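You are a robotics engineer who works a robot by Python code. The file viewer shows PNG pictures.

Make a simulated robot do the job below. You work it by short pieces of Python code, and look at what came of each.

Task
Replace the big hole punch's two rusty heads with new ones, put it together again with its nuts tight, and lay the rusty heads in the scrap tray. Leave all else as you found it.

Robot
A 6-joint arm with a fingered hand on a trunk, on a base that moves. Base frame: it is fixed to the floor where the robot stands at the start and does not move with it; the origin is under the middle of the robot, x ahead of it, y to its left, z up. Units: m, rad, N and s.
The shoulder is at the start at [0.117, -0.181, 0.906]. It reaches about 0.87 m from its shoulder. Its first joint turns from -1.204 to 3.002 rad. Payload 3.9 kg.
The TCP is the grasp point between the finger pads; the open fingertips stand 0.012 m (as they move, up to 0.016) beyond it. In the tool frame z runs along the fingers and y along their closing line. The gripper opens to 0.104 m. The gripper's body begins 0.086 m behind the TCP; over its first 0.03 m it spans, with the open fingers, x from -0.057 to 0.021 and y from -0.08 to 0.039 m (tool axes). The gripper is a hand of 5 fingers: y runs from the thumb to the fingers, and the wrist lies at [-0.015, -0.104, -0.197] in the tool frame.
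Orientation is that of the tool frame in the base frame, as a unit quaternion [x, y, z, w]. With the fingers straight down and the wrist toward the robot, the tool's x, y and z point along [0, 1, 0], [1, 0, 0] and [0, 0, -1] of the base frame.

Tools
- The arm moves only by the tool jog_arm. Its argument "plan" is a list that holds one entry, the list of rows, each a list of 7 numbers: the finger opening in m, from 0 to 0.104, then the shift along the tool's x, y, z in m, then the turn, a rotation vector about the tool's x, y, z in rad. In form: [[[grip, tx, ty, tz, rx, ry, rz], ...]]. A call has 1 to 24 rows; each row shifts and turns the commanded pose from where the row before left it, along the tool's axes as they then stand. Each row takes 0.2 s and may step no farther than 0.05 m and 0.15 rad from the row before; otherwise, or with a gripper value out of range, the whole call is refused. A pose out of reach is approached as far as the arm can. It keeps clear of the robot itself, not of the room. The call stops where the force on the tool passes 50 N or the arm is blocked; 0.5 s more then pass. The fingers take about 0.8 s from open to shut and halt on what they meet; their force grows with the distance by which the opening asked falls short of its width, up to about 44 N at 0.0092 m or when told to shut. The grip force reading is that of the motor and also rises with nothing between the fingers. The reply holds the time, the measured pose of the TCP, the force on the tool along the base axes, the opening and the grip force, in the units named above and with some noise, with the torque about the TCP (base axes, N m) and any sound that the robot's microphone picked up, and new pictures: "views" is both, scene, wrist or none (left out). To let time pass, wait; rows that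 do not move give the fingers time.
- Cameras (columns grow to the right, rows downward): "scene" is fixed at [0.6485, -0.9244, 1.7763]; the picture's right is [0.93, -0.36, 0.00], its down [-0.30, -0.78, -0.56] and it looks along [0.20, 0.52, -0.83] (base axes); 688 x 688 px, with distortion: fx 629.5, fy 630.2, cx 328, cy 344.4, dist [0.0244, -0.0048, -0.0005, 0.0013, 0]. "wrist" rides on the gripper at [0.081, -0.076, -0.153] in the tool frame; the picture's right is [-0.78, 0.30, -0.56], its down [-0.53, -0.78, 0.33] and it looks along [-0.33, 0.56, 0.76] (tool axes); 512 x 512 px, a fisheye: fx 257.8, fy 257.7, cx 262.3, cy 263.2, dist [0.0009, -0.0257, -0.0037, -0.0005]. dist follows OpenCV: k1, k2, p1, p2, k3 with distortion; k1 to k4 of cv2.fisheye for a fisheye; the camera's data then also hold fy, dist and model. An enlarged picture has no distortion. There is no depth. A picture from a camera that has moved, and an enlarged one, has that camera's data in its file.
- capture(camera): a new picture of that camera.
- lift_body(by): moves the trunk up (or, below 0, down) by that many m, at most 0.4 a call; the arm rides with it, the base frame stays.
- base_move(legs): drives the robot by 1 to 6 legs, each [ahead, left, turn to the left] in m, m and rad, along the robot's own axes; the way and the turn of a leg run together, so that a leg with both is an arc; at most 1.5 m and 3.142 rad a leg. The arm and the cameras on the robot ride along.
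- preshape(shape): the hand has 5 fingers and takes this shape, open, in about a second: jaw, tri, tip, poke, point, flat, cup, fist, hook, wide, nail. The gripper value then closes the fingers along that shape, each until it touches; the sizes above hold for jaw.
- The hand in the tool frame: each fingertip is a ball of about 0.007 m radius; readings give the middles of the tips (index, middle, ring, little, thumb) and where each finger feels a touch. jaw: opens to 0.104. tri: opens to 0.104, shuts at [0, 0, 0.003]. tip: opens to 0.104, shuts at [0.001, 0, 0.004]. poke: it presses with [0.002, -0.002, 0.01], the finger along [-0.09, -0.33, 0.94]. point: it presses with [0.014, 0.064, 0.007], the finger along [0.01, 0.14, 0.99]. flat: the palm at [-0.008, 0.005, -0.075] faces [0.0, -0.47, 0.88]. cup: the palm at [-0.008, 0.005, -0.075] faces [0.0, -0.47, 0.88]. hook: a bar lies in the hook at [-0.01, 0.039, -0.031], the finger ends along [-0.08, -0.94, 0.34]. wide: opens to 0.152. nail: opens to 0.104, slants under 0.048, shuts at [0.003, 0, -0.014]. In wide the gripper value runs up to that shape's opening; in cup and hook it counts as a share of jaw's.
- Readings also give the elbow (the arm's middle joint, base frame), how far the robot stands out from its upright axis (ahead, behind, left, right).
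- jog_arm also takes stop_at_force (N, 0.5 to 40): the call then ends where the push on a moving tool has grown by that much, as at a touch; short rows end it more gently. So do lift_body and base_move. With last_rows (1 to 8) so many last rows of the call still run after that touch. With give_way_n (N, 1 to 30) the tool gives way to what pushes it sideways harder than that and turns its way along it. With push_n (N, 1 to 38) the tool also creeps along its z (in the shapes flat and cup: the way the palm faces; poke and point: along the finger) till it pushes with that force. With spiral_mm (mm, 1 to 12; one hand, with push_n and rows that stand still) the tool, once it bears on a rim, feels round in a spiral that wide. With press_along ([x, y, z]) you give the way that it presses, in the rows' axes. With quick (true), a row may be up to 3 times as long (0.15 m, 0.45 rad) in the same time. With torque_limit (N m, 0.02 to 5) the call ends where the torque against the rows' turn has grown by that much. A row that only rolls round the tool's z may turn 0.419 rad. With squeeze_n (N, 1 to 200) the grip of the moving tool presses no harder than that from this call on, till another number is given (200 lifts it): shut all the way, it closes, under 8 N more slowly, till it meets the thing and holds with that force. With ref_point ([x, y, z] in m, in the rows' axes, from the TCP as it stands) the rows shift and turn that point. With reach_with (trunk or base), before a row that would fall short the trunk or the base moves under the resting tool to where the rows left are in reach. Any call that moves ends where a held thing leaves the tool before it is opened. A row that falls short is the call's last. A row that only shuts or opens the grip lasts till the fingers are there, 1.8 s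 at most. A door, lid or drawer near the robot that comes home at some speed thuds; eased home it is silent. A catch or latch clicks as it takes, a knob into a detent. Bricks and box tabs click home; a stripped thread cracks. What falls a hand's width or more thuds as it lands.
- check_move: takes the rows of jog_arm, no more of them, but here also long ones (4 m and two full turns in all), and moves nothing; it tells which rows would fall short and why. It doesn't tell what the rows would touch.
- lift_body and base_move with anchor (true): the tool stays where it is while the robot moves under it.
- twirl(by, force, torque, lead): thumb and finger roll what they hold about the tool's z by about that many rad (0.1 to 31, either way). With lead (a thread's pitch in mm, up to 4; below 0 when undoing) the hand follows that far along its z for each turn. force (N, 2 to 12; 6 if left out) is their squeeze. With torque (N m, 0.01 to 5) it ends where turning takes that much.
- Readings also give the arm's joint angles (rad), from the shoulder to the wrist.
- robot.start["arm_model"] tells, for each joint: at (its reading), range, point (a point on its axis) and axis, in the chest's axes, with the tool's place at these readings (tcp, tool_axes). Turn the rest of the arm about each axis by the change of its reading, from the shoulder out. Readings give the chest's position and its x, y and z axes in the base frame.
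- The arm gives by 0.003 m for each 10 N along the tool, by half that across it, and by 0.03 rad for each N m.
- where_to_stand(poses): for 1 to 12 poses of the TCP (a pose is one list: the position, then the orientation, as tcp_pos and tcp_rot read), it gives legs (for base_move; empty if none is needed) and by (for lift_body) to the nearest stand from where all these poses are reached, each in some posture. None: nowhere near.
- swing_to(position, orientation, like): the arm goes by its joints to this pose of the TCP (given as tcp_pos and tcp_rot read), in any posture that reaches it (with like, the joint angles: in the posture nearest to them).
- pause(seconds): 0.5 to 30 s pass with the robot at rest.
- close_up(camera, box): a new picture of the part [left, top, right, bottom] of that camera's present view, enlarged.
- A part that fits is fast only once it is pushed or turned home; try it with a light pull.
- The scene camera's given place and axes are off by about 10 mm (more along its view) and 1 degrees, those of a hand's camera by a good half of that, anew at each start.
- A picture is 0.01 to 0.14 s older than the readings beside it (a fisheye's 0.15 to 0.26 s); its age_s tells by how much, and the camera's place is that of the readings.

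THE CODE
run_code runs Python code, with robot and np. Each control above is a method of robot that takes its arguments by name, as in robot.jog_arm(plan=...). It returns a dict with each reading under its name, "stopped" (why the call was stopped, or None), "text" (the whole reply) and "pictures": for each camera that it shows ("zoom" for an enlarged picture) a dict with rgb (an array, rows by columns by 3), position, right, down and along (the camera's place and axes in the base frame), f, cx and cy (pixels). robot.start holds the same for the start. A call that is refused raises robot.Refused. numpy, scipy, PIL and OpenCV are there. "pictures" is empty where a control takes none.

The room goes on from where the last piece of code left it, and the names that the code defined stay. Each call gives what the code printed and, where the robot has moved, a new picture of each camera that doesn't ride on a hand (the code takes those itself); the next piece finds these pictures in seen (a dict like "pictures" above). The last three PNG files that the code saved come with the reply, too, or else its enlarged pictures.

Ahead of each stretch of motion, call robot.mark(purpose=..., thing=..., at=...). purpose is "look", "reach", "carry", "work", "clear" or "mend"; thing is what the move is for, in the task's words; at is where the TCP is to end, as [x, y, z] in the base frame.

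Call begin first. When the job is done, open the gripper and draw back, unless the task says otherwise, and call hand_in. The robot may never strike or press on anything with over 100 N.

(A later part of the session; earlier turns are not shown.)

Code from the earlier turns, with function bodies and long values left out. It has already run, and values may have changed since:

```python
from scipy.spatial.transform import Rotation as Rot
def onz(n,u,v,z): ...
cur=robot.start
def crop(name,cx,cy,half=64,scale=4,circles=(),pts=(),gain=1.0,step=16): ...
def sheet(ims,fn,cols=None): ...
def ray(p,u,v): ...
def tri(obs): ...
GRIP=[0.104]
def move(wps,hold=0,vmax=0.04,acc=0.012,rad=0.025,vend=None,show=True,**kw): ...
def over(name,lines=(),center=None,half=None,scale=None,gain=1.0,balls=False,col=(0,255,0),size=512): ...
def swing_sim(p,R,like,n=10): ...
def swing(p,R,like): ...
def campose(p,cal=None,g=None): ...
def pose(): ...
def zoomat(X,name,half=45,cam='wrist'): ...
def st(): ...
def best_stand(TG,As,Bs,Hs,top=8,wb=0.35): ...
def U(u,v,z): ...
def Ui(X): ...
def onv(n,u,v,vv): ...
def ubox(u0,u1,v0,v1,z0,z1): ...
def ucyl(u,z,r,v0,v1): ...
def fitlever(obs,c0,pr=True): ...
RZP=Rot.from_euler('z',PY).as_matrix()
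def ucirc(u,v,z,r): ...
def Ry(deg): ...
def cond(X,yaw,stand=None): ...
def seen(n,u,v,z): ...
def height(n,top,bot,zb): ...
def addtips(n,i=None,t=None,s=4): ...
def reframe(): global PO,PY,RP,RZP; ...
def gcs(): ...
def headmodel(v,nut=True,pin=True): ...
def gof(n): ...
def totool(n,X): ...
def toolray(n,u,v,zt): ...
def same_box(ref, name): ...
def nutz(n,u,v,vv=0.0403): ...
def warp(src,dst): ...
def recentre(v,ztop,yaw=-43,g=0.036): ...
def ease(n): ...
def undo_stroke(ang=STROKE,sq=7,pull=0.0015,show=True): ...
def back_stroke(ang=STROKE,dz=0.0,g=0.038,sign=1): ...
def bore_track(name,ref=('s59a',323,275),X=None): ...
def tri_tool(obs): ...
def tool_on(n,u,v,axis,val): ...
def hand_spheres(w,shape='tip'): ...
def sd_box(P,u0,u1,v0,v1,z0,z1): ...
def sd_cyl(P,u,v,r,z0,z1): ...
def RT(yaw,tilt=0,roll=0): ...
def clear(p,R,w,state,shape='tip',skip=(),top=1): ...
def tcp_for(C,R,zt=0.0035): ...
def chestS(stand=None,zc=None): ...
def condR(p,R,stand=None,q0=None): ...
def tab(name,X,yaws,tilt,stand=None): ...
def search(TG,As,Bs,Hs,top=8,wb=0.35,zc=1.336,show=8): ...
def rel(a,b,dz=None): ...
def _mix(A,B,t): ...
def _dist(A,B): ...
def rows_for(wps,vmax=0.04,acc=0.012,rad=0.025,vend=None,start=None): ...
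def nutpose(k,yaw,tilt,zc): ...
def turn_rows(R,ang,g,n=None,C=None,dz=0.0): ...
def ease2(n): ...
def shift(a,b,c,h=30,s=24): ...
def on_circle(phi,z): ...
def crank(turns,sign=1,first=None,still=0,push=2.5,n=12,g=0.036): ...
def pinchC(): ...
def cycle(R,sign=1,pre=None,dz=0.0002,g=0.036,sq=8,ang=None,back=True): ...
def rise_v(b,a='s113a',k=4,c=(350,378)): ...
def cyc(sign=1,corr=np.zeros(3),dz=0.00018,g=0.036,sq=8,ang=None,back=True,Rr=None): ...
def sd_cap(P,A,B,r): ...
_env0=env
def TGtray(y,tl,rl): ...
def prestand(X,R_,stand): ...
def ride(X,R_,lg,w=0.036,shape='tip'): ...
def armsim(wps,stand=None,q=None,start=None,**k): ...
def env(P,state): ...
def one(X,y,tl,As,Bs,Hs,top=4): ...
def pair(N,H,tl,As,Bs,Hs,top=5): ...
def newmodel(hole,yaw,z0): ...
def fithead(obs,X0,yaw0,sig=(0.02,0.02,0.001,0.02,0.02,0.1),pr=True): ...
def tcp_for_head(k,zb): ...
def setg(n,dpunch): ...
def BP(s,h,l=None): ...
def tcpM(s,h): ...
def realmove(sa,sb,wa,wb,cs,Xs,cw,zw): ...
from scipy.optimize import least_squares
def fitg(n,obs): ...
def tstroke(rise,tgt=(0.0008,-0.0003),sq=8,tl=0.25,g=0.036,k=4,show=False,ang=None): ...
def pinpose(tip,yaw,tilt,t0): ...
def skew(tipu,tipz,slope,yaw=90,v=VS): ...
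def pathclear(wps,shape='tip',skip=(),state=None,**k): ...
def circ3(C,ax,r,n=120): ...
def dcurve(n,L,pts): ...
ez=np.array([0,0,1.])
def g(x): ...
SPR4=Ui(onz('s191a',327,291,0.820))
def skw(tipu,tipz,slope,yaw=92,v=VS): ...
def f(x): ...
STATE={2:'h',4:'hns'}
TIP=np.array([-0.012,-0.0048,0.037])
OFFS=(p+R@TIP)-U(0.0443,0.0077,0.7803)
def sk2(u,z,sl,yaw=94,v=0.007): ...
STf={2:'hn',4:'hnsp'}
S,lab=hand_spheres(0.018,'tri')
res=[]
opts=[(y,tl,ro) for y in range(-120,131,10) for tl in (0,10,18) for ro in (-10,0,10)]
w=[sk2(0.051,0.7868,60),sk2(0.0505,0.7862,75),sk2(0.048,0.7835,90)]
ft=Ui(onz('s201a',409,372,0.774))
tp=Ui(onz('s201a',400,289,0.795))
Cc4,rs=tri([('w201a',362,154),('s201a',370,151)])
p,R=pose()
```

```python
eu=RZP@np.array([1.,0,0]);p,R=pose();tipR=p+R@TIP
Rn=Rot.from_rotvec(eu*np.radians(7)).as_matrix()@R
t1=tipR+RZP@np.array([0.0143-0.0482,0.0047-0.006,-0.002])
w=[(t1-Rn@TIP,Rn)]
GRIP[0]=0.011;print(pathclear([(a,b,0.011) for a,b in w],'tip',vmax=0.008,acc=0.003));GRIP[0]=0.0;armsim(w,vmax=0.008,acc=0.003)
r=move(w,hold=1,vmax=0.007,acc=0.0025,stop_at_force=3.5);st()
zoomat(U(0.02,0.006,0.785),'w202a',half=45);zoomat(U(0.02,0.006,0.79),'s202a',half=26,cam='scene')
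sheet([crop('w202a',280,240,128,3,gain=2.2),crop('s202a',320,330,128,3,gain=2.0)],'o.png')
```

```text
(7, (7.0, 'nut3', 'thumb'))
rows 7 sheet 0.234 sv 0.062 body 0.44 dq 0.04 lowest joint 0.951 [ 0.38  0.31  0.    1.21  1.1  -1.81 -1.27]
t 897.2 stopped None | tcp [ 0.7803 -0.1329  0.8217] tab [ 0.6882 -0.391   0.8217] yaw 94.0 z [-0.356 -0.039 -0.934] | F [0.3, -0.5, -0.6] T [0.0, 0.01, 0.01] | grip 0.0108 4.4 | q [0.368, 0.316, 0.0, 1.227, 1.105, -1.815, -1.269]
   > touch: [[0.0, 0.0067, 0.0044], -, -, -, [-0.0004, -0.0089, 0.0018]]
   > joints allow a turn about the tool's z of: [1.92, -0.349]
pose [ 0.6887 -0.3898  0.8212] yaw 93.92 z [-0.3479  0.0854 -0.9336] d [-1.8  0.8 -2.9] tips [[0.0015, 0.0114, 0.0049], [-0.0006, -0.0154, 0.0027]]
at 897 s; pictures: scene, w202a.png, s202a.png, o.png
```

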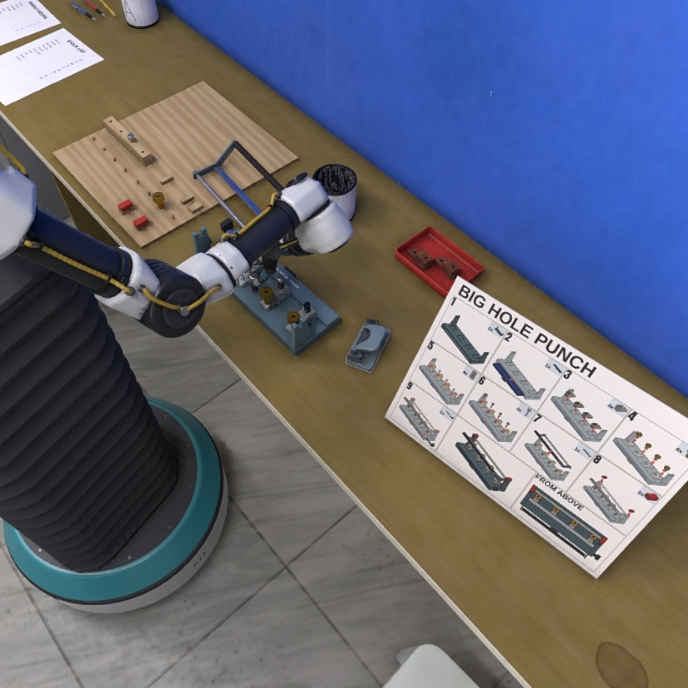

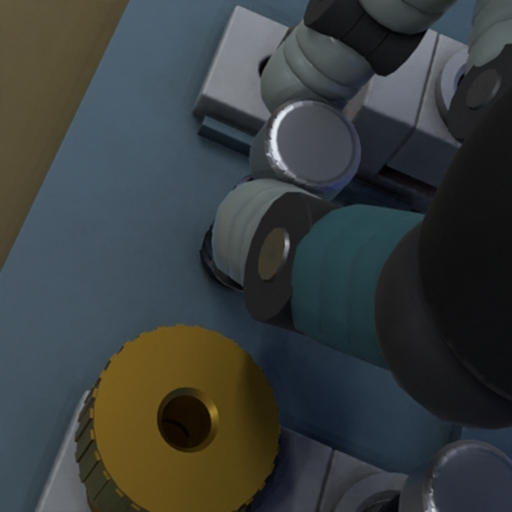

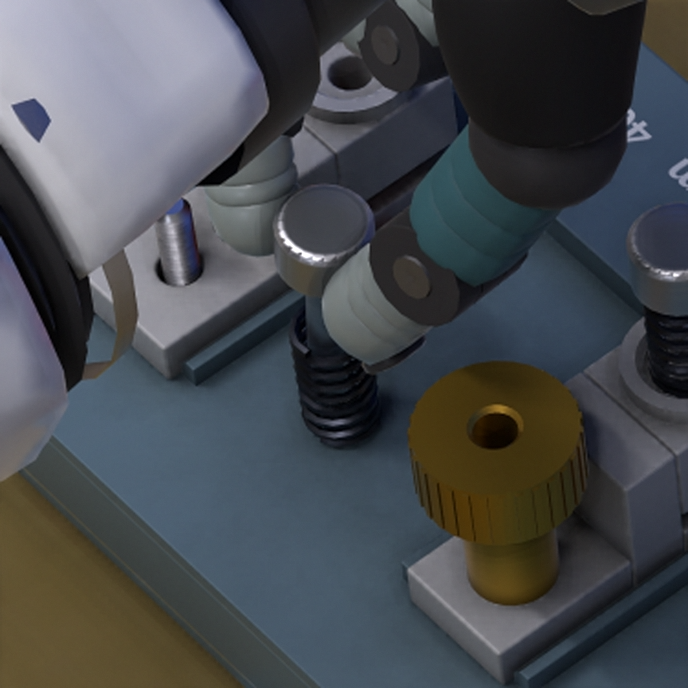

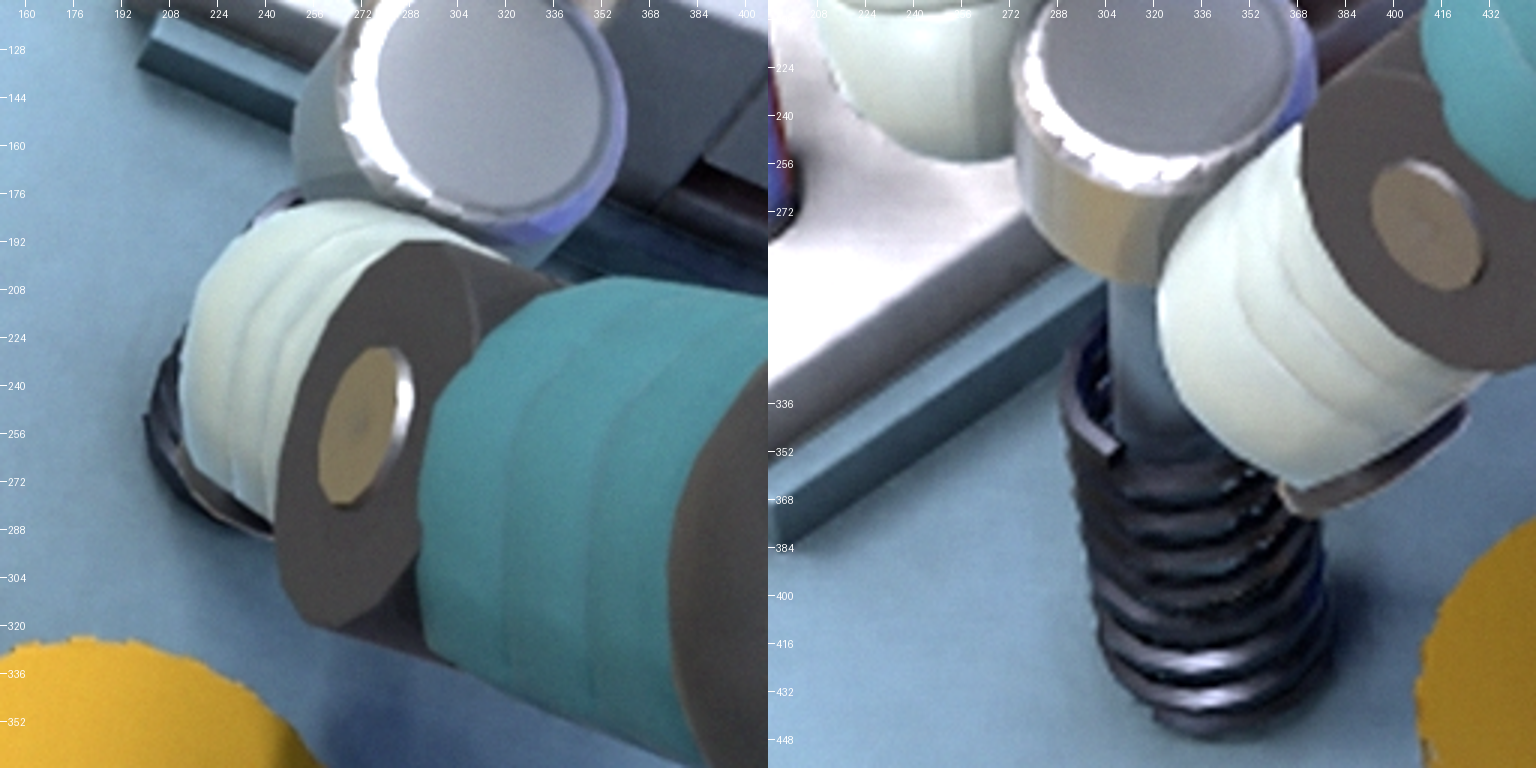

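```python
p,R=pose()
Rv=R.copy()
for y in (94,80,70,60,50):
    R_=Rot.from_euler('z',np.radians(y-94)).as_matrix()@Rv;X=U(0.049,-0.1186,0.7895)-R_@TIP
    print(y,np.round(condR(X,R_,None,np.array(cur['joint angles']))[:2],3),np.round(condR(X+[0,0,0.055],R_,None,np.array(cur['joint angles']))[:2],3),clear(X,R_,0.022,STATE,'tip',skip=('spr4',),top=2))
robot.mark(purpose='carry',thing='pin of the fourth head',at=[float(x) for x in U(0.049,-0.1186,0.828)])
r=move([(p+RZP@np.array([0.0008,0,0.006]),R),(p+RZP@np.array([0.0008,0,0.034]),R)],hold=1,vmax=0.008,acc=0.003,vend=0.006);st()
zoomat(U(0.02,0.006,0.795),'w203a',half=45);zoomat(U(0.02,0.006,0.80),'s203a',half=26,cam='scene')
print(Ui(onz('s202a',340,414,0.774)).round(4))
```

```text
94 [0.019 0.692] [0.049 0.765] [(15.4, 'head4', 'thumb'), (20.1, 'nut4', 'thumb')]
80 [0.044 0.741] [0.06  0.794] [(15.5, 'head4', 'thumb'), (16.2, 'nut4', 'thumb')]
70 [0.055 0.743] [0.065 0.812] [(13.3, 'nut4', 'thumb'), (15.6, 'head4', 'thumb')]
60 [0.063 0.742] [0.068 0.826] [(10.4, 'nut4', 'thumb'), (13.5, 'upR', 'thumb')]
50 [0.068 0.736] [0.069 0.835] [(7.7, 'nut4', 'thumb'), (8.2, 'upR', 'thumb')]
t 898.9 stopped None | tcp [ 0.7797 -0.1329  0.8561] tab [ 0.6876 -0.3908  0.8561] yaw 94.0 z [-0.356 -0.039 -0.934] | F [-0.2, 1.0, 0.8] T [0.02, 0.02, -0.03] | grip 0.0108 3.4 | q [0.344, 0.349, 0.0, 1.368, 1.168, -1.866, -1.159]
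   > touch: [[0.0007, 0.0062, 0.0033], -, -, -, [-0.0006, -0.009, 0.002]]
   > joints allow a turn about the tool's z of: [1.92, -0.175]
pose [ 0.688  -0.3906  0.8553] yaw 94.00 z [-0.3477  0.084  -0.9338] d [-0.5 -1.1 -2. ] tips [[0.0015, 0.0114, 0.0049], [-0.0006, -0.0154, 0.0027]]
[0.0166 0.0063 0.774 ]
at 899 s; pictures: scene, w203a.png, s203a.png
```

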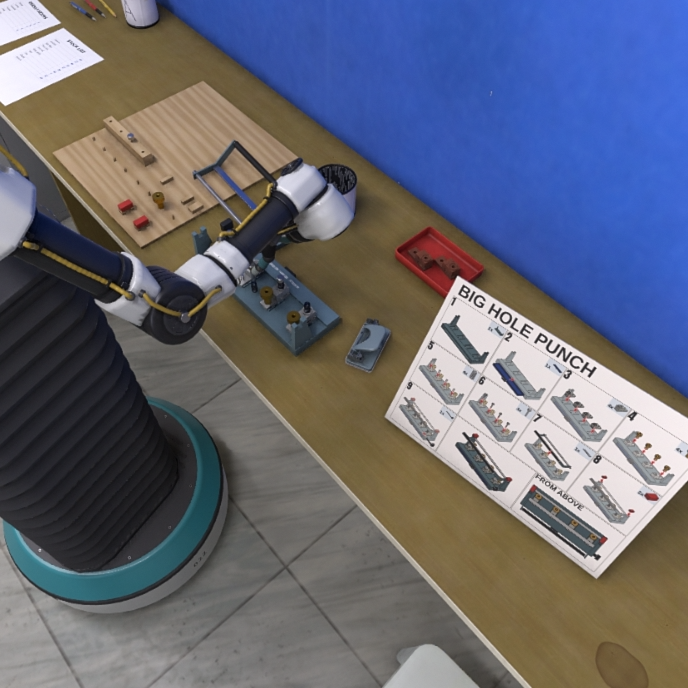

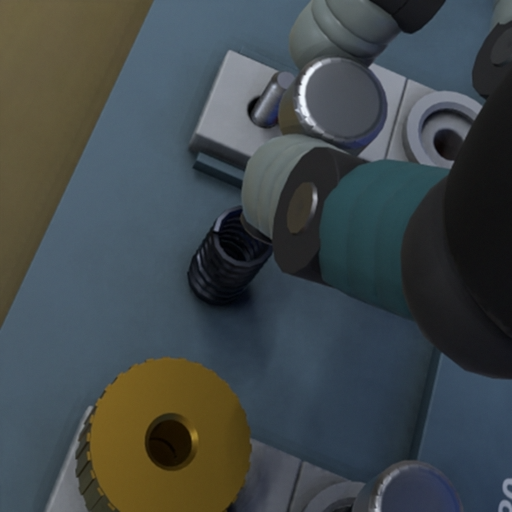

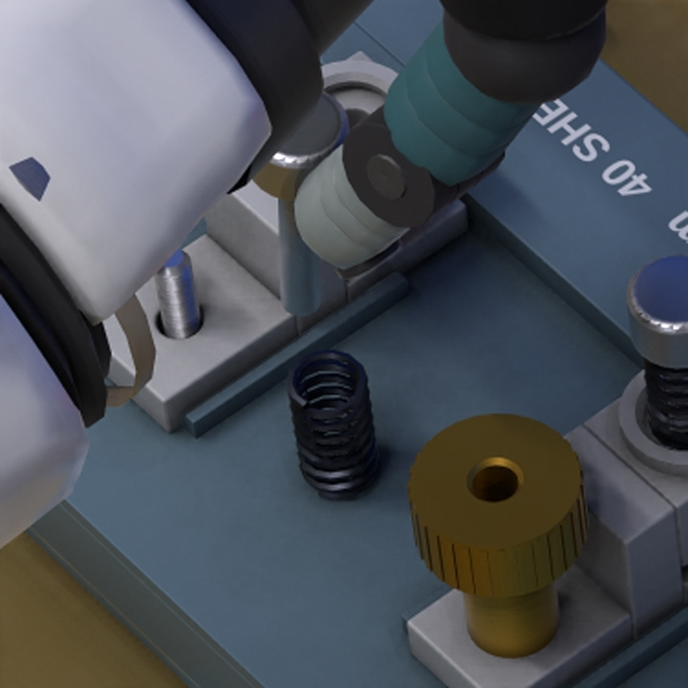

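```python
SP2=Ui(onz('s203a',339,466,0.774));print('spring2',SP2.round(4),Ui(onz('s203a',329,382,0.795)).round(4))
fitg('w203a',[(U(0.014,0.0408,0.796),285,79),(U(0.014,-0.0393,0.8158),172,441)])
Cc5,rs=tri([('w203a',338,97),('s203a',297,126)]);print('cap',Ui(Cc5).round(4),rs,totool('w203a',Cc5).round(4))
o,d=ray('s203a',301,301)
for z in np.arange(0.812,0.821,0.002):
    X=o+d*(z-o[2])/d[2];v=Ui(X)-Ui(Cc5);print(Ui(X).round(4),'len %.4f'%np.linalg.norm(v),np.degrees(v[:2]/-v[2]).round(1),totool('w203a',X).round(4))
sheet([crop('w203a',330,110,80,4,gain=2.0),crop('s203a',310,210,128,3,gain=2.0)],'o.png')
```

```text
spring2 [0.0166 0.0066 0.774 ] [0.0167 0.0057 0.795 ]
cam shift mm [-0.1  0.9 -0.3] res [ 2.1  0.7 -1.5 -0.5]
cap [0.0153 0.0014 0.8589] [0.0004, 0.0004] [ 0.0015 -0.0023 -0.0038]
[0.016  0.0087 0.812 ] len 0.0474 [0.8 8.9] [-0.0156 -0.0005  0.0404]
[0.0151 0.0073 0.814 ] len 0.0452 [-0.2  7.5] [-0.014  -0.0016  0.0387]
[0.0142 0.0058 0.816 ] len 0.0431 [-1.4  6. ] [-0.0124 -0.0028  0.037 ]
[0.0134 0.0044 0.818 ] len 0.0410 [-2.7  4.2] [-0.0108 -0.0039  0.0353]
[0.0125 0.003  0.82  ] len 0.0390 [-4.2  2.3] [-0.0092 -0.0051  0.0336]
at 899 s; pictures: o.png
```

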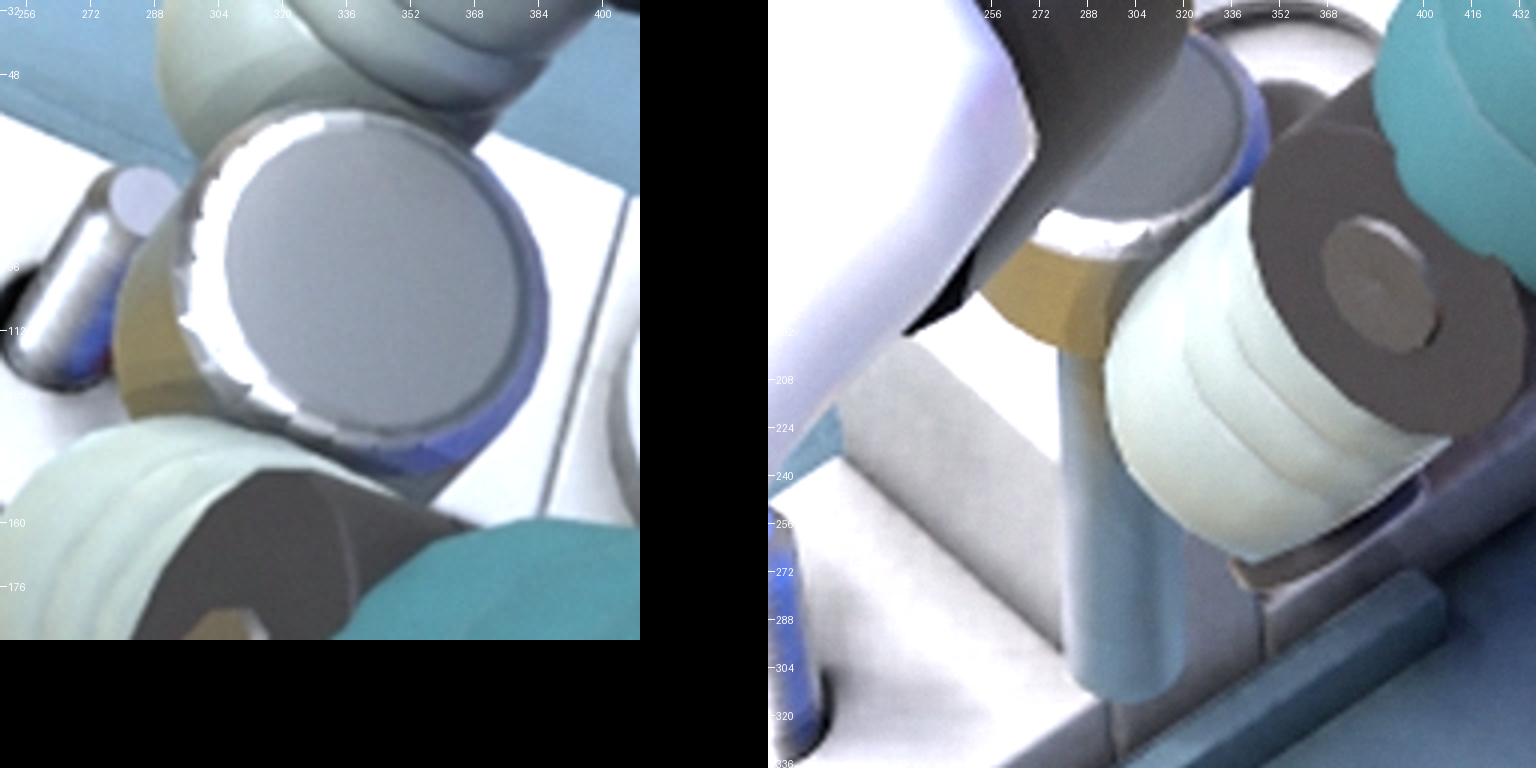

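```python
TIP=np.array([-0.0121,-0.003,0.0366]);CAP=np.array([0.0015,-0.0023,-0.0038]);p,R=pose()
def level(R,a_tool):
    a=R@a_tool/np.linalg.norm(a_tool);c=np.cross(a,[0,0,-1.]);return Rot.from_rotvec(c/np.linalg.norm(c)*np.arcsin(np.linalg.norm(c))).as_matrix()@R
Rl=Rot.from_euler('z',np.radians(76-94)).as_matrix()@level(R,TIP-CAP)
B4=np.array([0.0492,-0.1188]);X=U(0.049,-0.1186,0.825)-Rl@TIP
w=[(p+[0,0,0.035],R),(X+[0,0,0.028],Rl),(X,Rl)]
GRIP[0]=0.011;print(pathclear([(a,b,0.011) for a,b in w],'tip',rad=0.015));GRIP[0]=0.0;armsim(w,rad=0.015)
r=move(w,hold=2,vmax=0.03,acc=0.006,vend=0.004,rad=0.015);st()
zoomat(U(0.049,-0.119,0.82),'w204a',half=45);zoomat(U(0.049,-0.119,0.825),'s204a',half=26,cam='scene')
p,R=pose();L=[circ3(p+R@TIP,ez,0.003),circ3(p+R@CAP,ez,0.0075)]+ucirc(*B4,0.8014,0.0104)+ucirc(SPR4[0],SPR4[1],0.82,0.006)
sheet([over('w204a',L,gain=1.8,center=(280,230),half=128,scale=3),over('s204a',L,gain=1.8,center=(344,320),half=192,scale=2)],'o.png')
```

```text
(7, (29.9, 'upR', 'thumb'))
rows 7 sheet 0.134 sv 0.066 body 0.50 dq 0.09 lowest joint 0.997 [ 0.33  0.61  0.    1.27  1.31 -1.67 -1.07]
t 901.5 stopped None | tcp [ 0.8568 -0.2313  0.8644] tab [ 0.7266 -0.5096  0.8644] yaw 76.0 z [-0.325 -0.016 -0.946] | F [-0.4, -0.1, -0.4] T [-0.04, 0.0, 0.0] | grip 0.0083 3.4 | q [0.325, 0.614, 0.0, 1.278, 1.312, -1.674, -1.065]
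   > mean force: [0.35, 0.06, 0.16]
   > touch: [[-0.0002, 0.006, 0.0038], -, -, -, [-0.0008, -0.009, 0.0033]]
   > joints allow a turn about the tool's z of: [2.793, -0.698]
pose [ 0.7272 -0.509   0.8637] yaw 76.08 z [-0.3091  0.0961 -0.9462] d [-1.2  0.2 -2.6] tips [[0.0015, 0.0114, 0.0049], [-0.0002, -0.0147, 0.0038]]
at 902 s; pictures: scene, w204a.png, s204a.png, o.png
```

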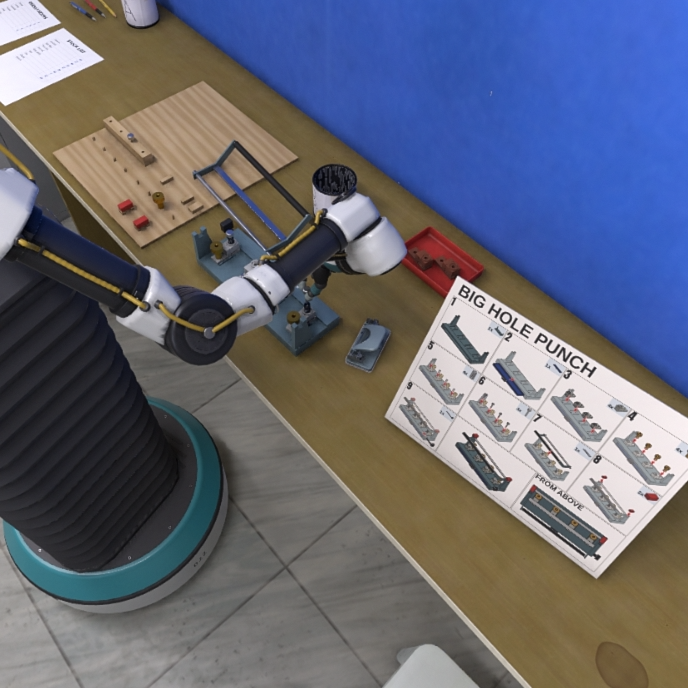

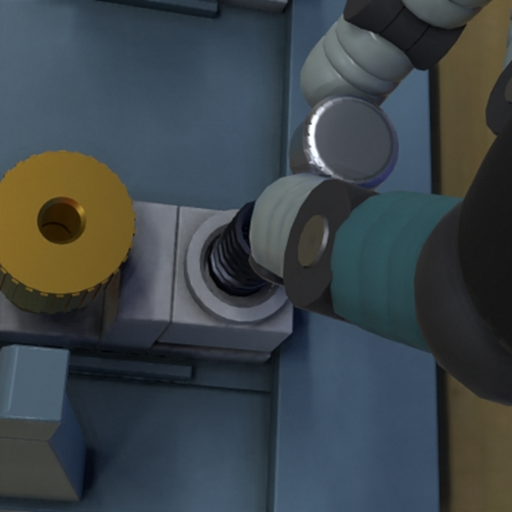

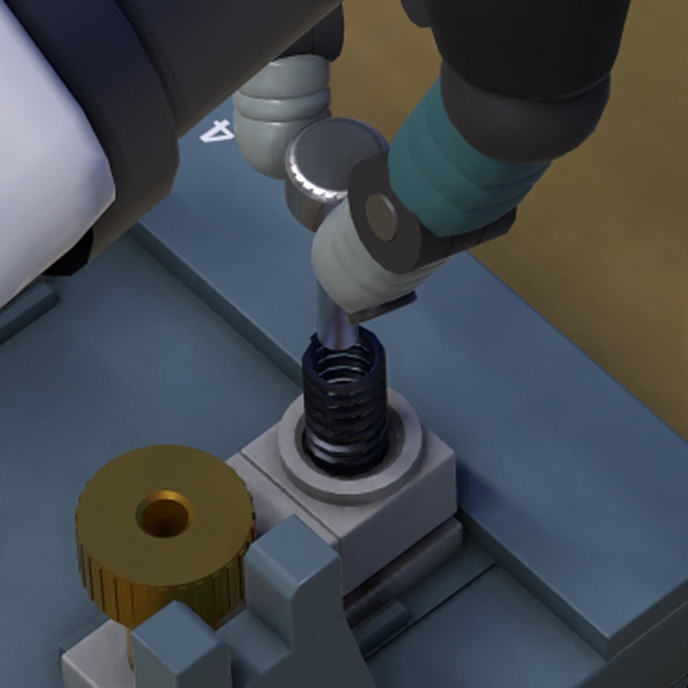

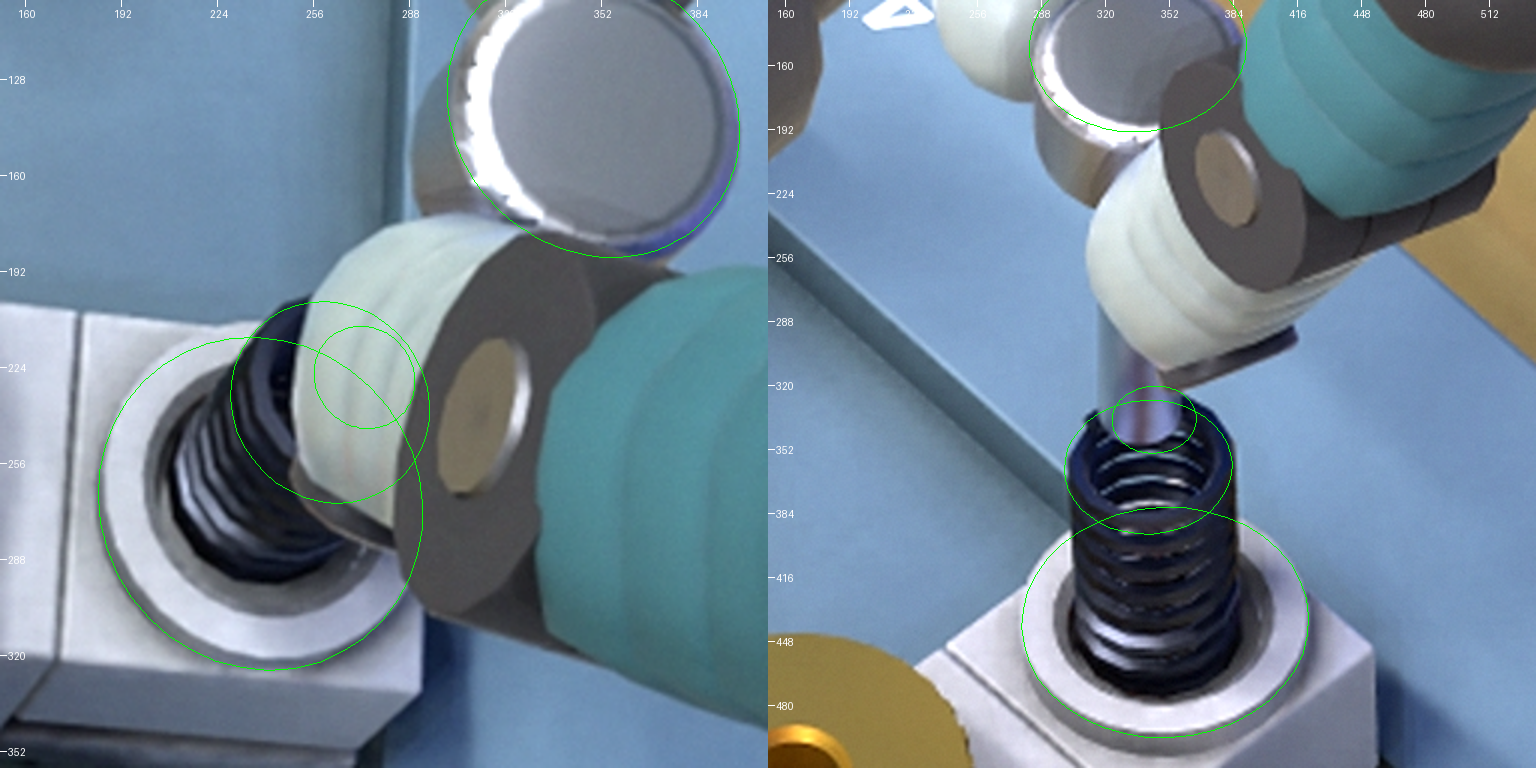

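```python
fitg('w204a',[(U(*B4,0.8014),239,267),(U(0.0140,-0.1194,0.8158),61.5,221)])
Cc6,rs=tri([('w204a',353.5,139.5),('s204a',336,153)]);print('cap',Ui(Cc6).round(4),rs,totool('w204a',Cc6).round(4))
o,d=ray('s204a',337.5,333)
for z in np.arange(0.822,0.829,0.001):
    X=o+d*(z-o[2])/d[2];v=Ui(X)-Ui(Cc6);print(Ui(X).round(4),'len %.4f'%np.linalg.norm(v),np.degrees(v[:2]/-v[2]).round(1),totool('w204a',X).round(4))
print('bore',Ui(onz('s179a',510,322,0.798)).round(4),'ring',Ui(onz('s179a',509.5,311.5,0.8014)).round(4))
sheet([crop('w204a',345,140,64,6,gain=2.0),crop('s204a',340,250,128,3,gain=2.0)],'o.png')
for n in ('w103a','s103a'): print(n,tri_tool([('w103a',233,245),('s103a',350,376)]))
```

```text
cam shift mm [-0.2 -0.7  0.3] res [ 0.5 -1.9 -0.5  1.8]
cap [ 0.0501 -0.1187  0.8668] [0.0005, 0.0005] [ 0.0006 -0.0014 -0.0027]
[ 0.0507 -0.1154  0.822 ] len 0.0449 [0.8 4.2] [-0.0135  0.001   0.0398]
[ 0.0502 -0.116   0.823 ] len 0.0438 [0.2 3.5] [-0.0129  0.0003  0.039 ]
[ 0.0497 -0.1166  0.824 ] len 0.0428 [-0.5  2.8] [-0.0123 -0.0004  0.0381]
[ 0.0492 -0.1172  0.825 ] len 0.0418 [-1.1  2.1] [-0.0117 -0.001   0.0372]
[ 0.0487 -0.1178  0.826 ] len 0.0408 [-1.8  1.3] [-0.0111 -0.0017  0.0364]
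[ 0.0483 -0.1184  0.827 ] len 0.0398 [-2.6  0.5] [-0.0105 -0.0024  0.0355]
[ 0.0478 -0.1189  0.828 ] len 0.0388 [-3.3 -0.4] [-0.0099 -0.0031  0.0346]
[ 0.0473 -0.1195  0.829 ] len 0.0379 [-4.2 -1.3] [-0.0093 -0.0038  0.0338]
bore [ 0.0494 -0.1185  0.798 ] ring [ 0.0492 -0.1188  0.8014]
w103a (array([0.0007, 0.0003, 0.0413]), [0.0002, 0.0002])
s103a (array([0.0007, 0.0003, 0.0413]), [0.0002, 0.0002])
at 902 s; pictures: o.png
```

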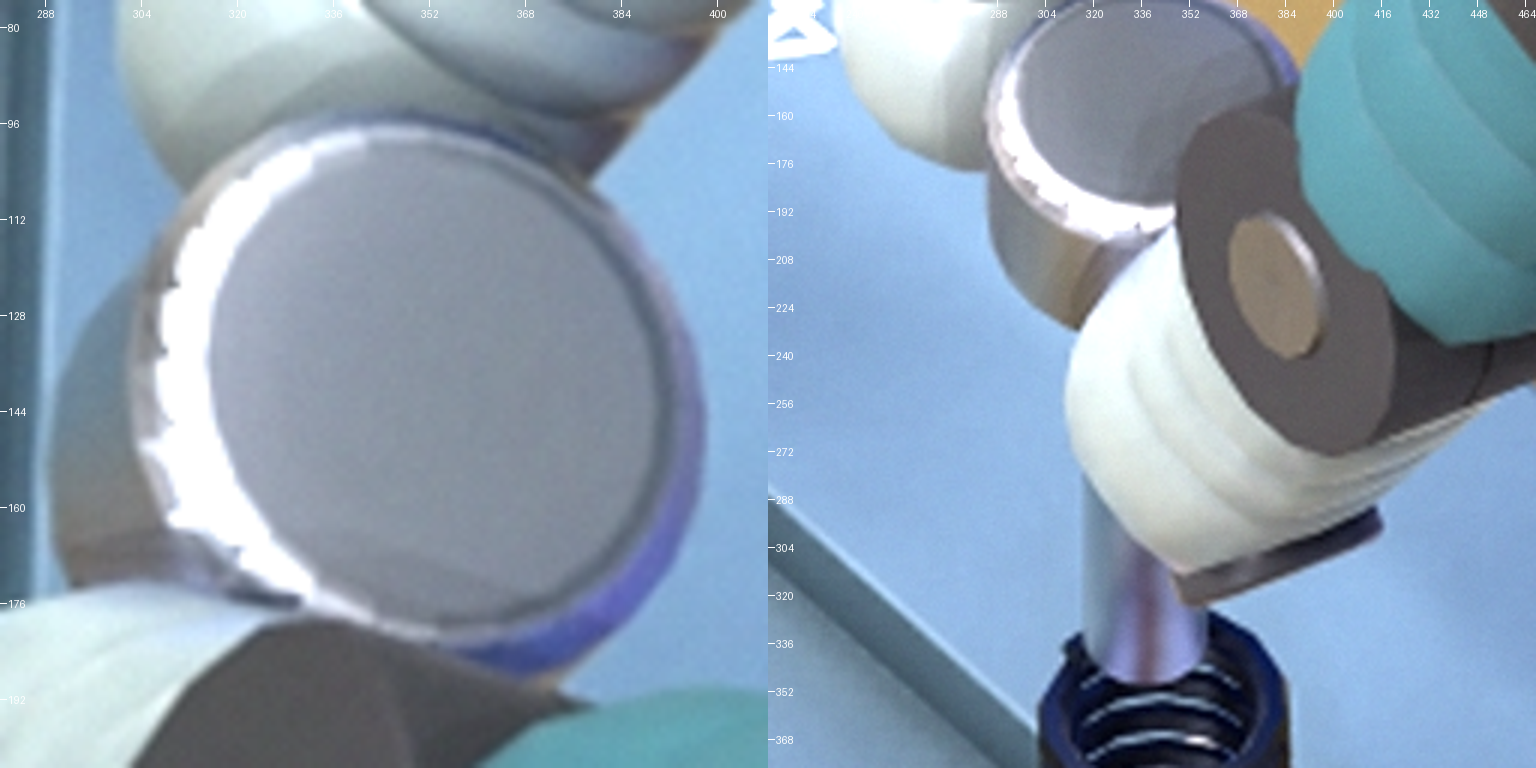

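```python
p,R=pose();q=p+RZP@np.array([-0.0001,-0.0017,0]);z0=p[2]
r=move([(q+[0,0,-0.003],R),(q+[0,0,-0.0235],R)],hold=1,vmax=0.005,acc=0.002,rad=0.002,stop_at_force=2.8);st()
zoomat(U(0.049,-0.119,0.82),'w205a',half=45);zoomat(U(0.049,-0.119,0.825),'s205a',half=26,cam='scene')
print(shift('s204a','s205a',(320,160),h=30,s=110))
sheet([crop('w205a',290,210,128,3,gain=2.0),crop('s205a',340,350,128,3,gain=2.0)],'o.png')
```

```text
t 903.4 stopped None | tcp [ 0.8573 -0.2314  0.8391] tab [ 0.727  -0.5099  0.8391] yaw 76.0 z [-0.323 -0.013 -0.946] | F [-0.8, 0.0, 0.7] T [0.03, 0.0, 0.01] | grip 0.0076 4.0 | q [0.351, 0.578, 0.0, 1.176, 1.267, -1.651, -1.141]
   > touch: [[-0.0019, 0.0063, 0.0039], -, -, -, [-0.0008, -0.0087, 0.0037]]
   > joints allow a turn about the tool's z of: [3.142, -0.524]
pose [ 0.7278 -0.5094  0.839 ] yaw 76.05 z [-0.3084  0.097  -0.9463] d [-1.8  0.4 -1.2] tips [[0.0005, 0.0114, 0.0048], [0.0001, -0.0142, 0.0035]]
(array([ 6.9577, 97.1221]), 0.9662923216819763)
at 903 s; pictures: scene, w205a.png, s205a.png, o.png
```

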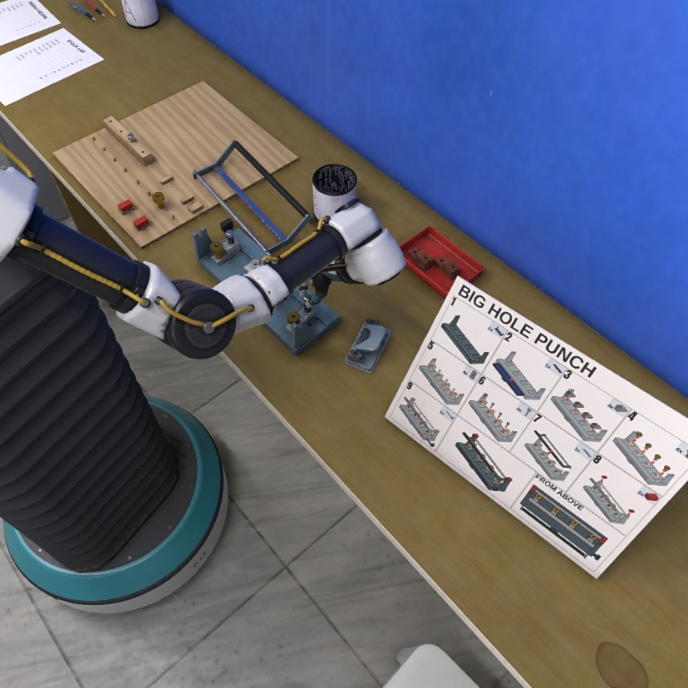

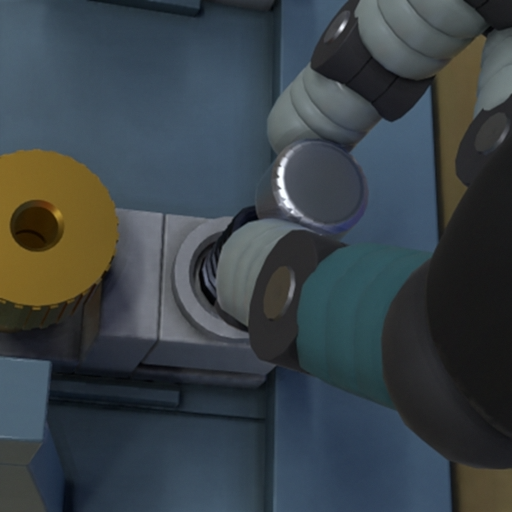

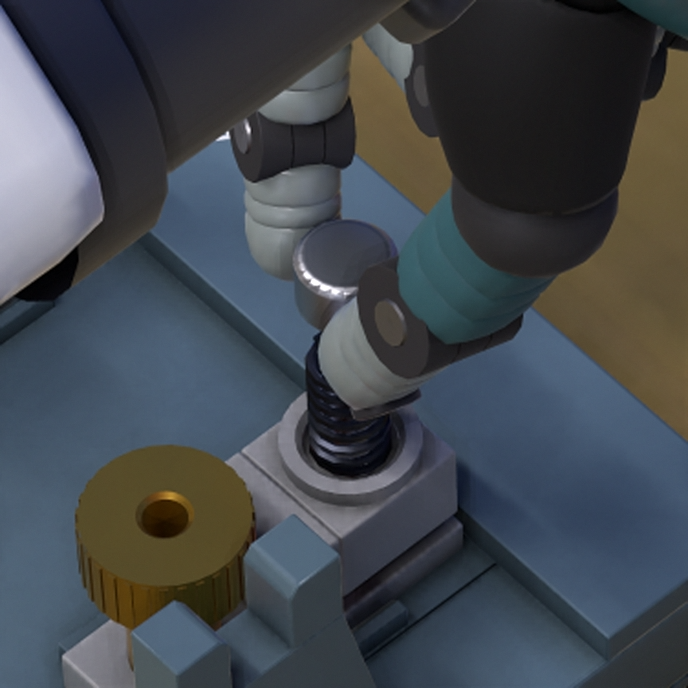

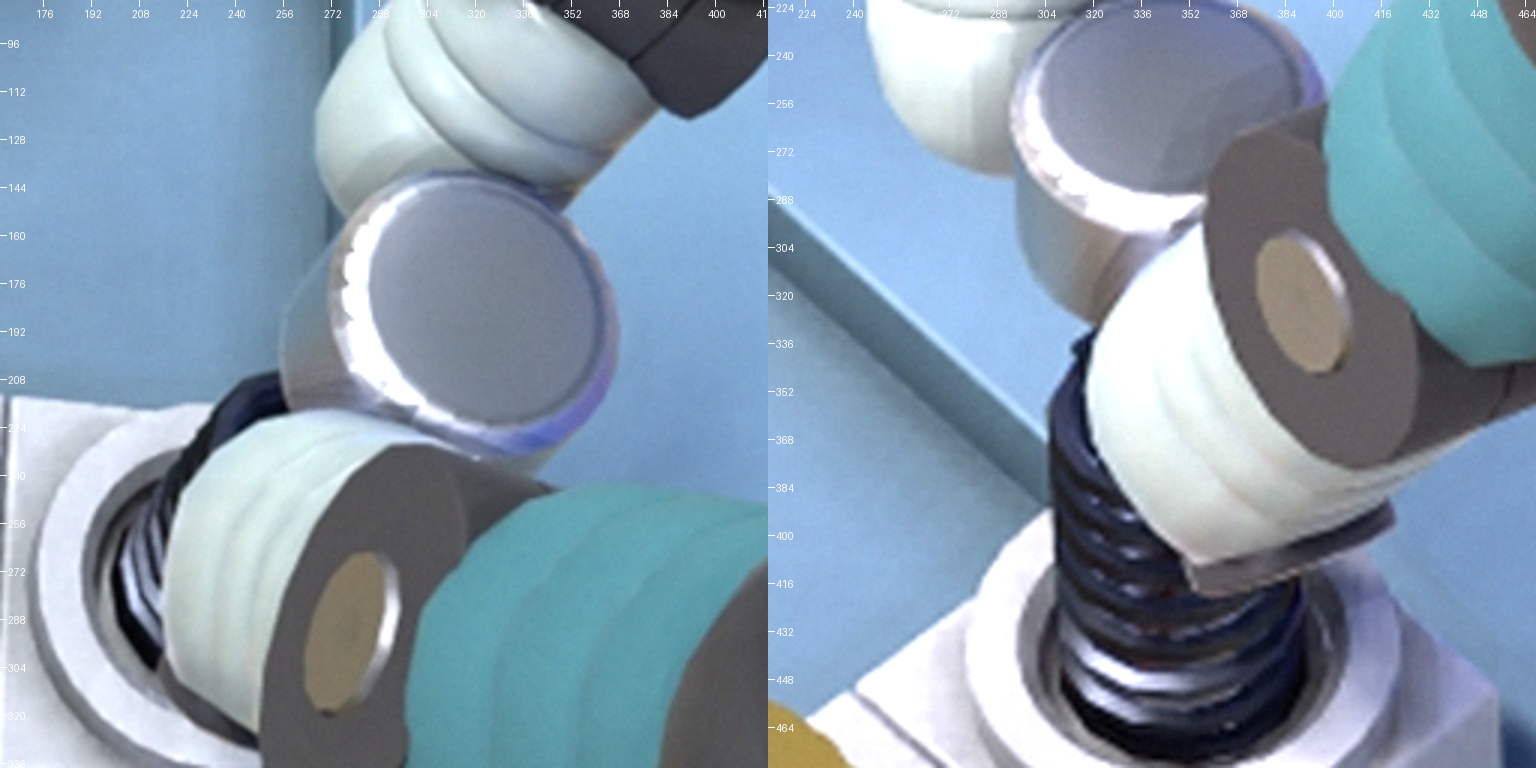

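```python
sheet([crop('w204a',338,146,64,6,gain=2.2,step=8),crop('w205a',308,190,64,6,gain=2.2,step=8),crop('s204a',330,180,64,6,gain=2.0,step=8),crop('s205a',338,279,64,6,gain=2.0,step=8)],'o.png',cols=2)
```

```text
at 903 s; pictures: o.png
```

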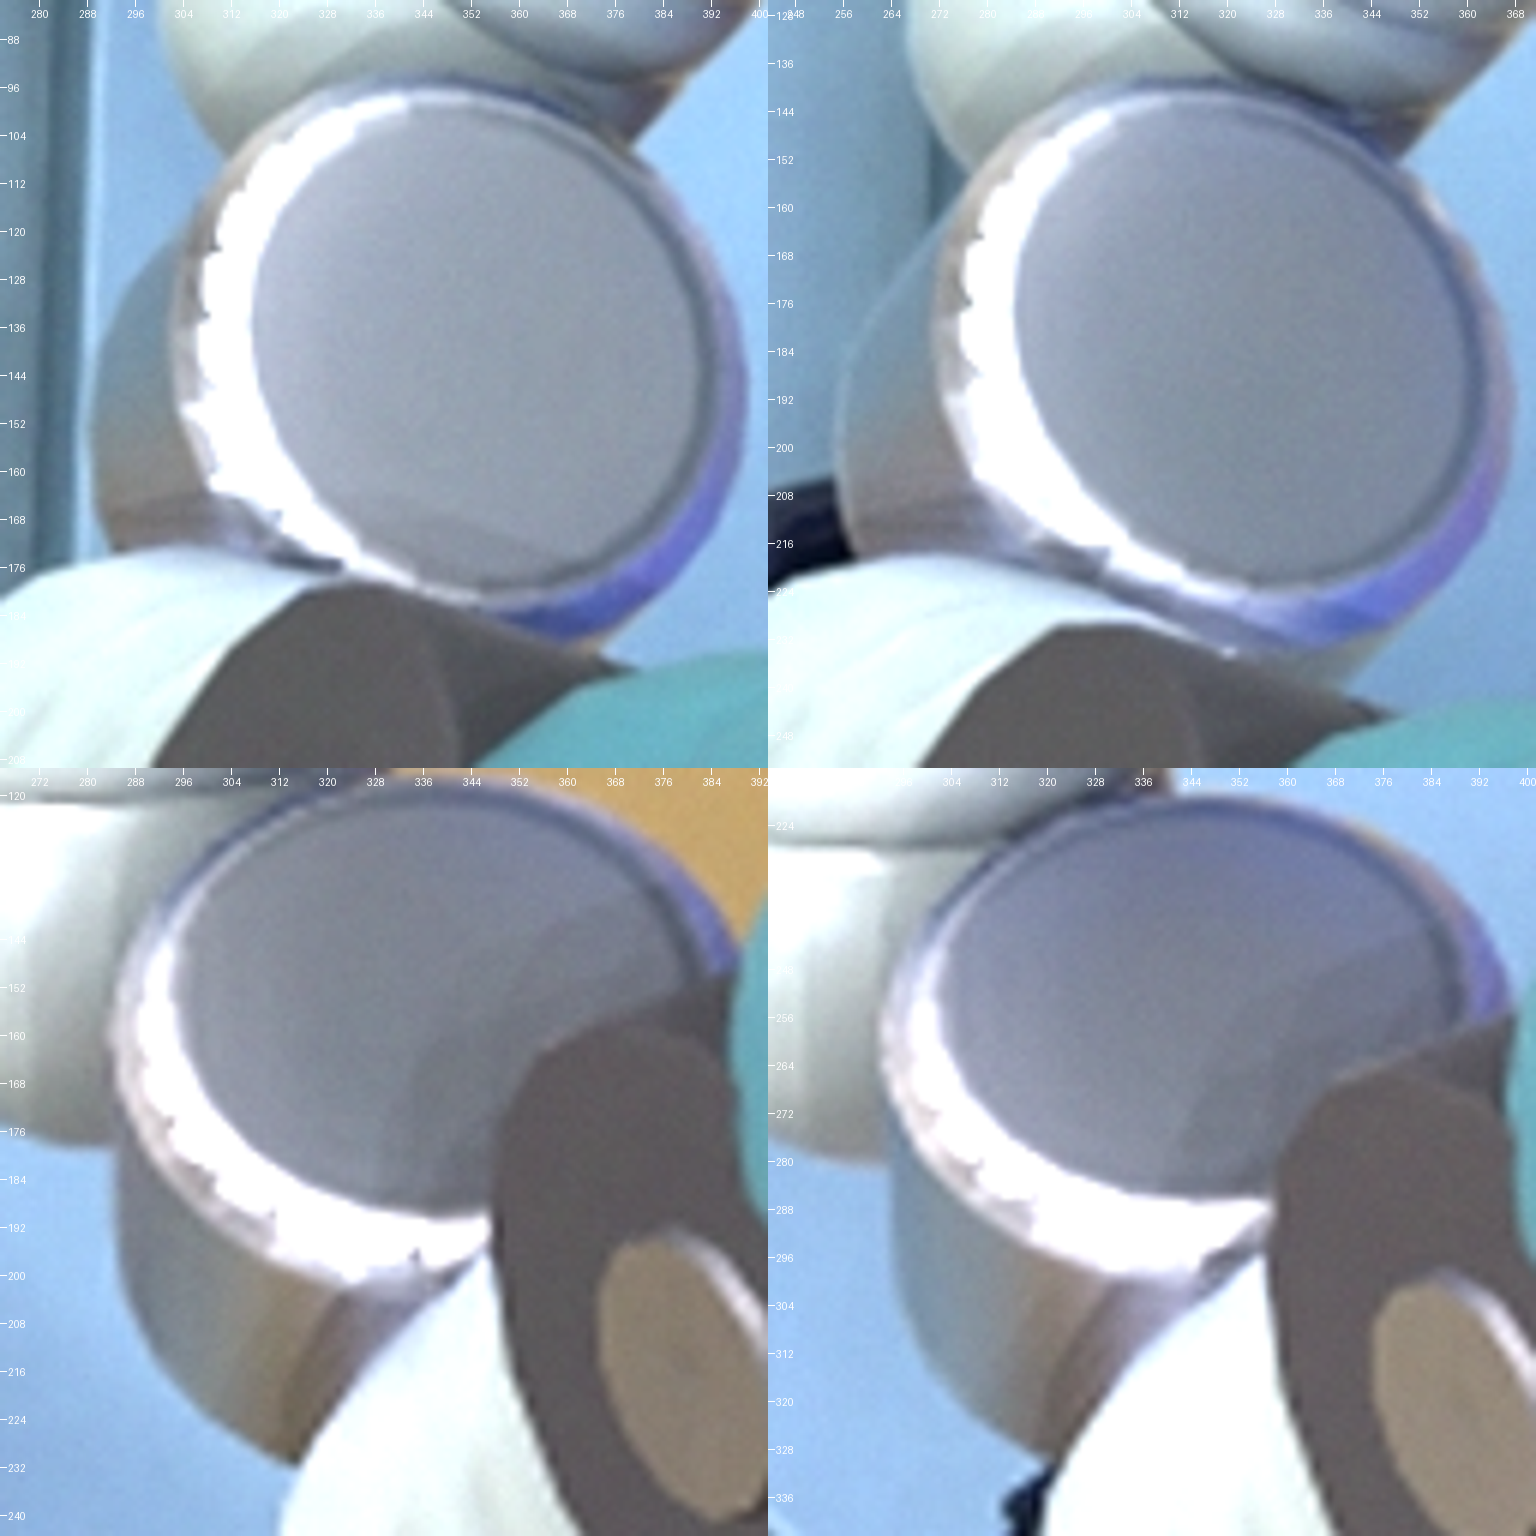

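```python
fitg('w205a',[(U(*B4,0.8014),231,280.5),(U(0.0140,-0.1194,0.8158),37,225)])
def fitcap(wn,sn,wt,wl,stp,sl,x0,h=0.0095,r0=0.0062,pr=True):
    def g(x):
        ax=RZP@np.array([x[3],x[4],-1.]);return U(*x[:3]),ax/np.linalg.norm(ax)
    def f(x):
        C,ax=g(x);top=circ3(C,ax,r0);low=circ3(C+ax*h,ax,0.0075)
        return np.r_[dcurve(wn,top,np.array(wt)),dcurve(wn,low,np.array(wl)),dcurve(sn,top,np.array(stp)),dcurve(sn,low,np.array(sl))]
    s=least_squares(f,x0,x_scale=[1e-3]*3+[.02,.02]);C,ax=g(s.x)
    if pr: print('cap',s.x[:3].round(4),'lean deg',np.degrees(s.x[3:]).round(1),'tip',Ui(C+ax*0.0425).round(4),'rms',np.sqrt((s.fun**2).mean()).round(2))
    return C,ax
for h,r0 in ((0.009,0.0062),(0.0095,0.006),(0.010,0.006),(0.0105,0.006)):
    print(h,r0)
    fitcap('w204a','s204a',[(315.5,135),(346,98.5),(390,144),(360,178.5),(326,109),(378,116),(381,168),(325,162)],[(288.7,152),(292,172),(296,125)],[(295,151),(340,190),(380,153),(338,121),(309,179)],[(285,190),(289,205),(299,220),(315,231.5)],[0.05,-0.1187,0.8668,0,0.04],h,r0)
    fitcap('w205a','s205a',[(284.5,177),(315,143.5),(360,188),(327,222.5),(295,151),(348,160),(352,211),(294,205)],[(254.7,198),(258.5,217),(262,171)],[(302,251),(345,286),(387,254),(346,222),(316,276.5)],[(294,290),(298,305),(308,319.5),(320,329)],[0.05,-0.1187,0.843,0,0.0],h,r0)
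```

```text
cam shift mm [-0.1 -0.5  2.4] res [ 1.  -2.4 -0.9  2.2]
0.009 0.0062
cap [ 0.0509 -0.1178  0.8648] lean deg [-1.7  1.8] tip [ 0.0497 -0.1165  0.8223] rms 1.82
cap [ 0.053  -0.1156  0.8388] lean deg [-3.7 -1.3] tip [ 0.0502 -0.1166  0.7964] rms 1.35
0.0095 0.006
cap [ 0.0507 -0.1181  0.8653] lean deg [0.8 4.5] tip [ 0.0513 -0.1148  0.823 ] rms 1.58
cap [ 0.0527 -0.1159  0.8394] lean deg [-1.3  1.3] tip [ 0.0518 -0.115   0.7969] rms 1.4
0.01 0.006
cap [ 0.0506 -0.1182  0.8656] lean deg [1.9 5.5] tip [ 0.052  -0.1142  0.8233] rms 1.79
cap [ 0.0527 -0.116   0.8396] lean deg [-0.2  2.2] tip [ 0.0525 -0.1144  0.7971] rms 1.63
0.0105 0.006
cap [ 0.0505 -0.1183  0.8658] lean deg [3.  6.5] tip [ 0.0527 -0.1135  0.8236] rms 2.01
cap [ 0.0526 -0.1161  0.8398] lean deg [0.8 3.2] tip [ 0.0532 -0.1137  0.7973] rms 1.88
at 903 s; pictures: none, as the robot has not moved
```

```python
print(shift('s204a','s205a',(345,450),h=22,s=12))
p,R=pose();q=p+RZP@np.array([-0.0003,-0.0005,0])
r=move([(q+[0,0,-0.0005],R),(q+[0,0,-0.0105],R)],hold=1,vmax=0.002,acc=0.001,rad=0.0004,stop_at_force=2.6);st()
zoomat(U(0.049,-0.119,0.82),'w206a',half=45);zoomat(U(0.049,-0.119,0.825),'s206a',half=26,cam='scene')
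print(shift('s205a','s206a',(330,258),h=26,s=60),shift('s205a','s206a',(345,450),h=22,s=12))
sheet([crop('w206a',290,210,128,3,gain=2.0),crop('s206a',340,350,128,3,gain=2.0)],'o.png')
```

```text
(array([2.7384, 0.0706]), 0.9601401686668396)
t 905.1 stopped None | tcp [ 0.8581 -0.2329  0.8276] tab [ 0.7272 -0.5116  0.8276] yaw 76.0 z [-0.325 -0.016 -0.946] | F [-1.6, 1.3, 0.0] T [-0.02, -0.01, 0.03] | grip 0.0076 3.2 | q [0.361, 0.565, 0.0, 1.131, 1.251, -1.642, -1.175]
   > touch: [[-0.0008, 0.0067, 0.0047], -, -, -, [-0.0002, -0.0082, 0.0025]]
   > joints allow a turn about the tool's z of: [3.665, -0.349]
pose [ 0.7275 -0.5109  0.8284] yaw 76.07 z [-0.3092  0.0964 -0.9461] d [-1.2  2.4  0.5] tips [[0.0005, 0.0114, 0.0048], [0.0001, -0.0142, 0.0035]]
(array([ 5.0628, 51.0189]), 0.9965018033981323) (array([-2.2906, -0.8587]), 0.50417560338974)
at 905 s; pictures: scene, w206a.png, s206a.png, o.png
```

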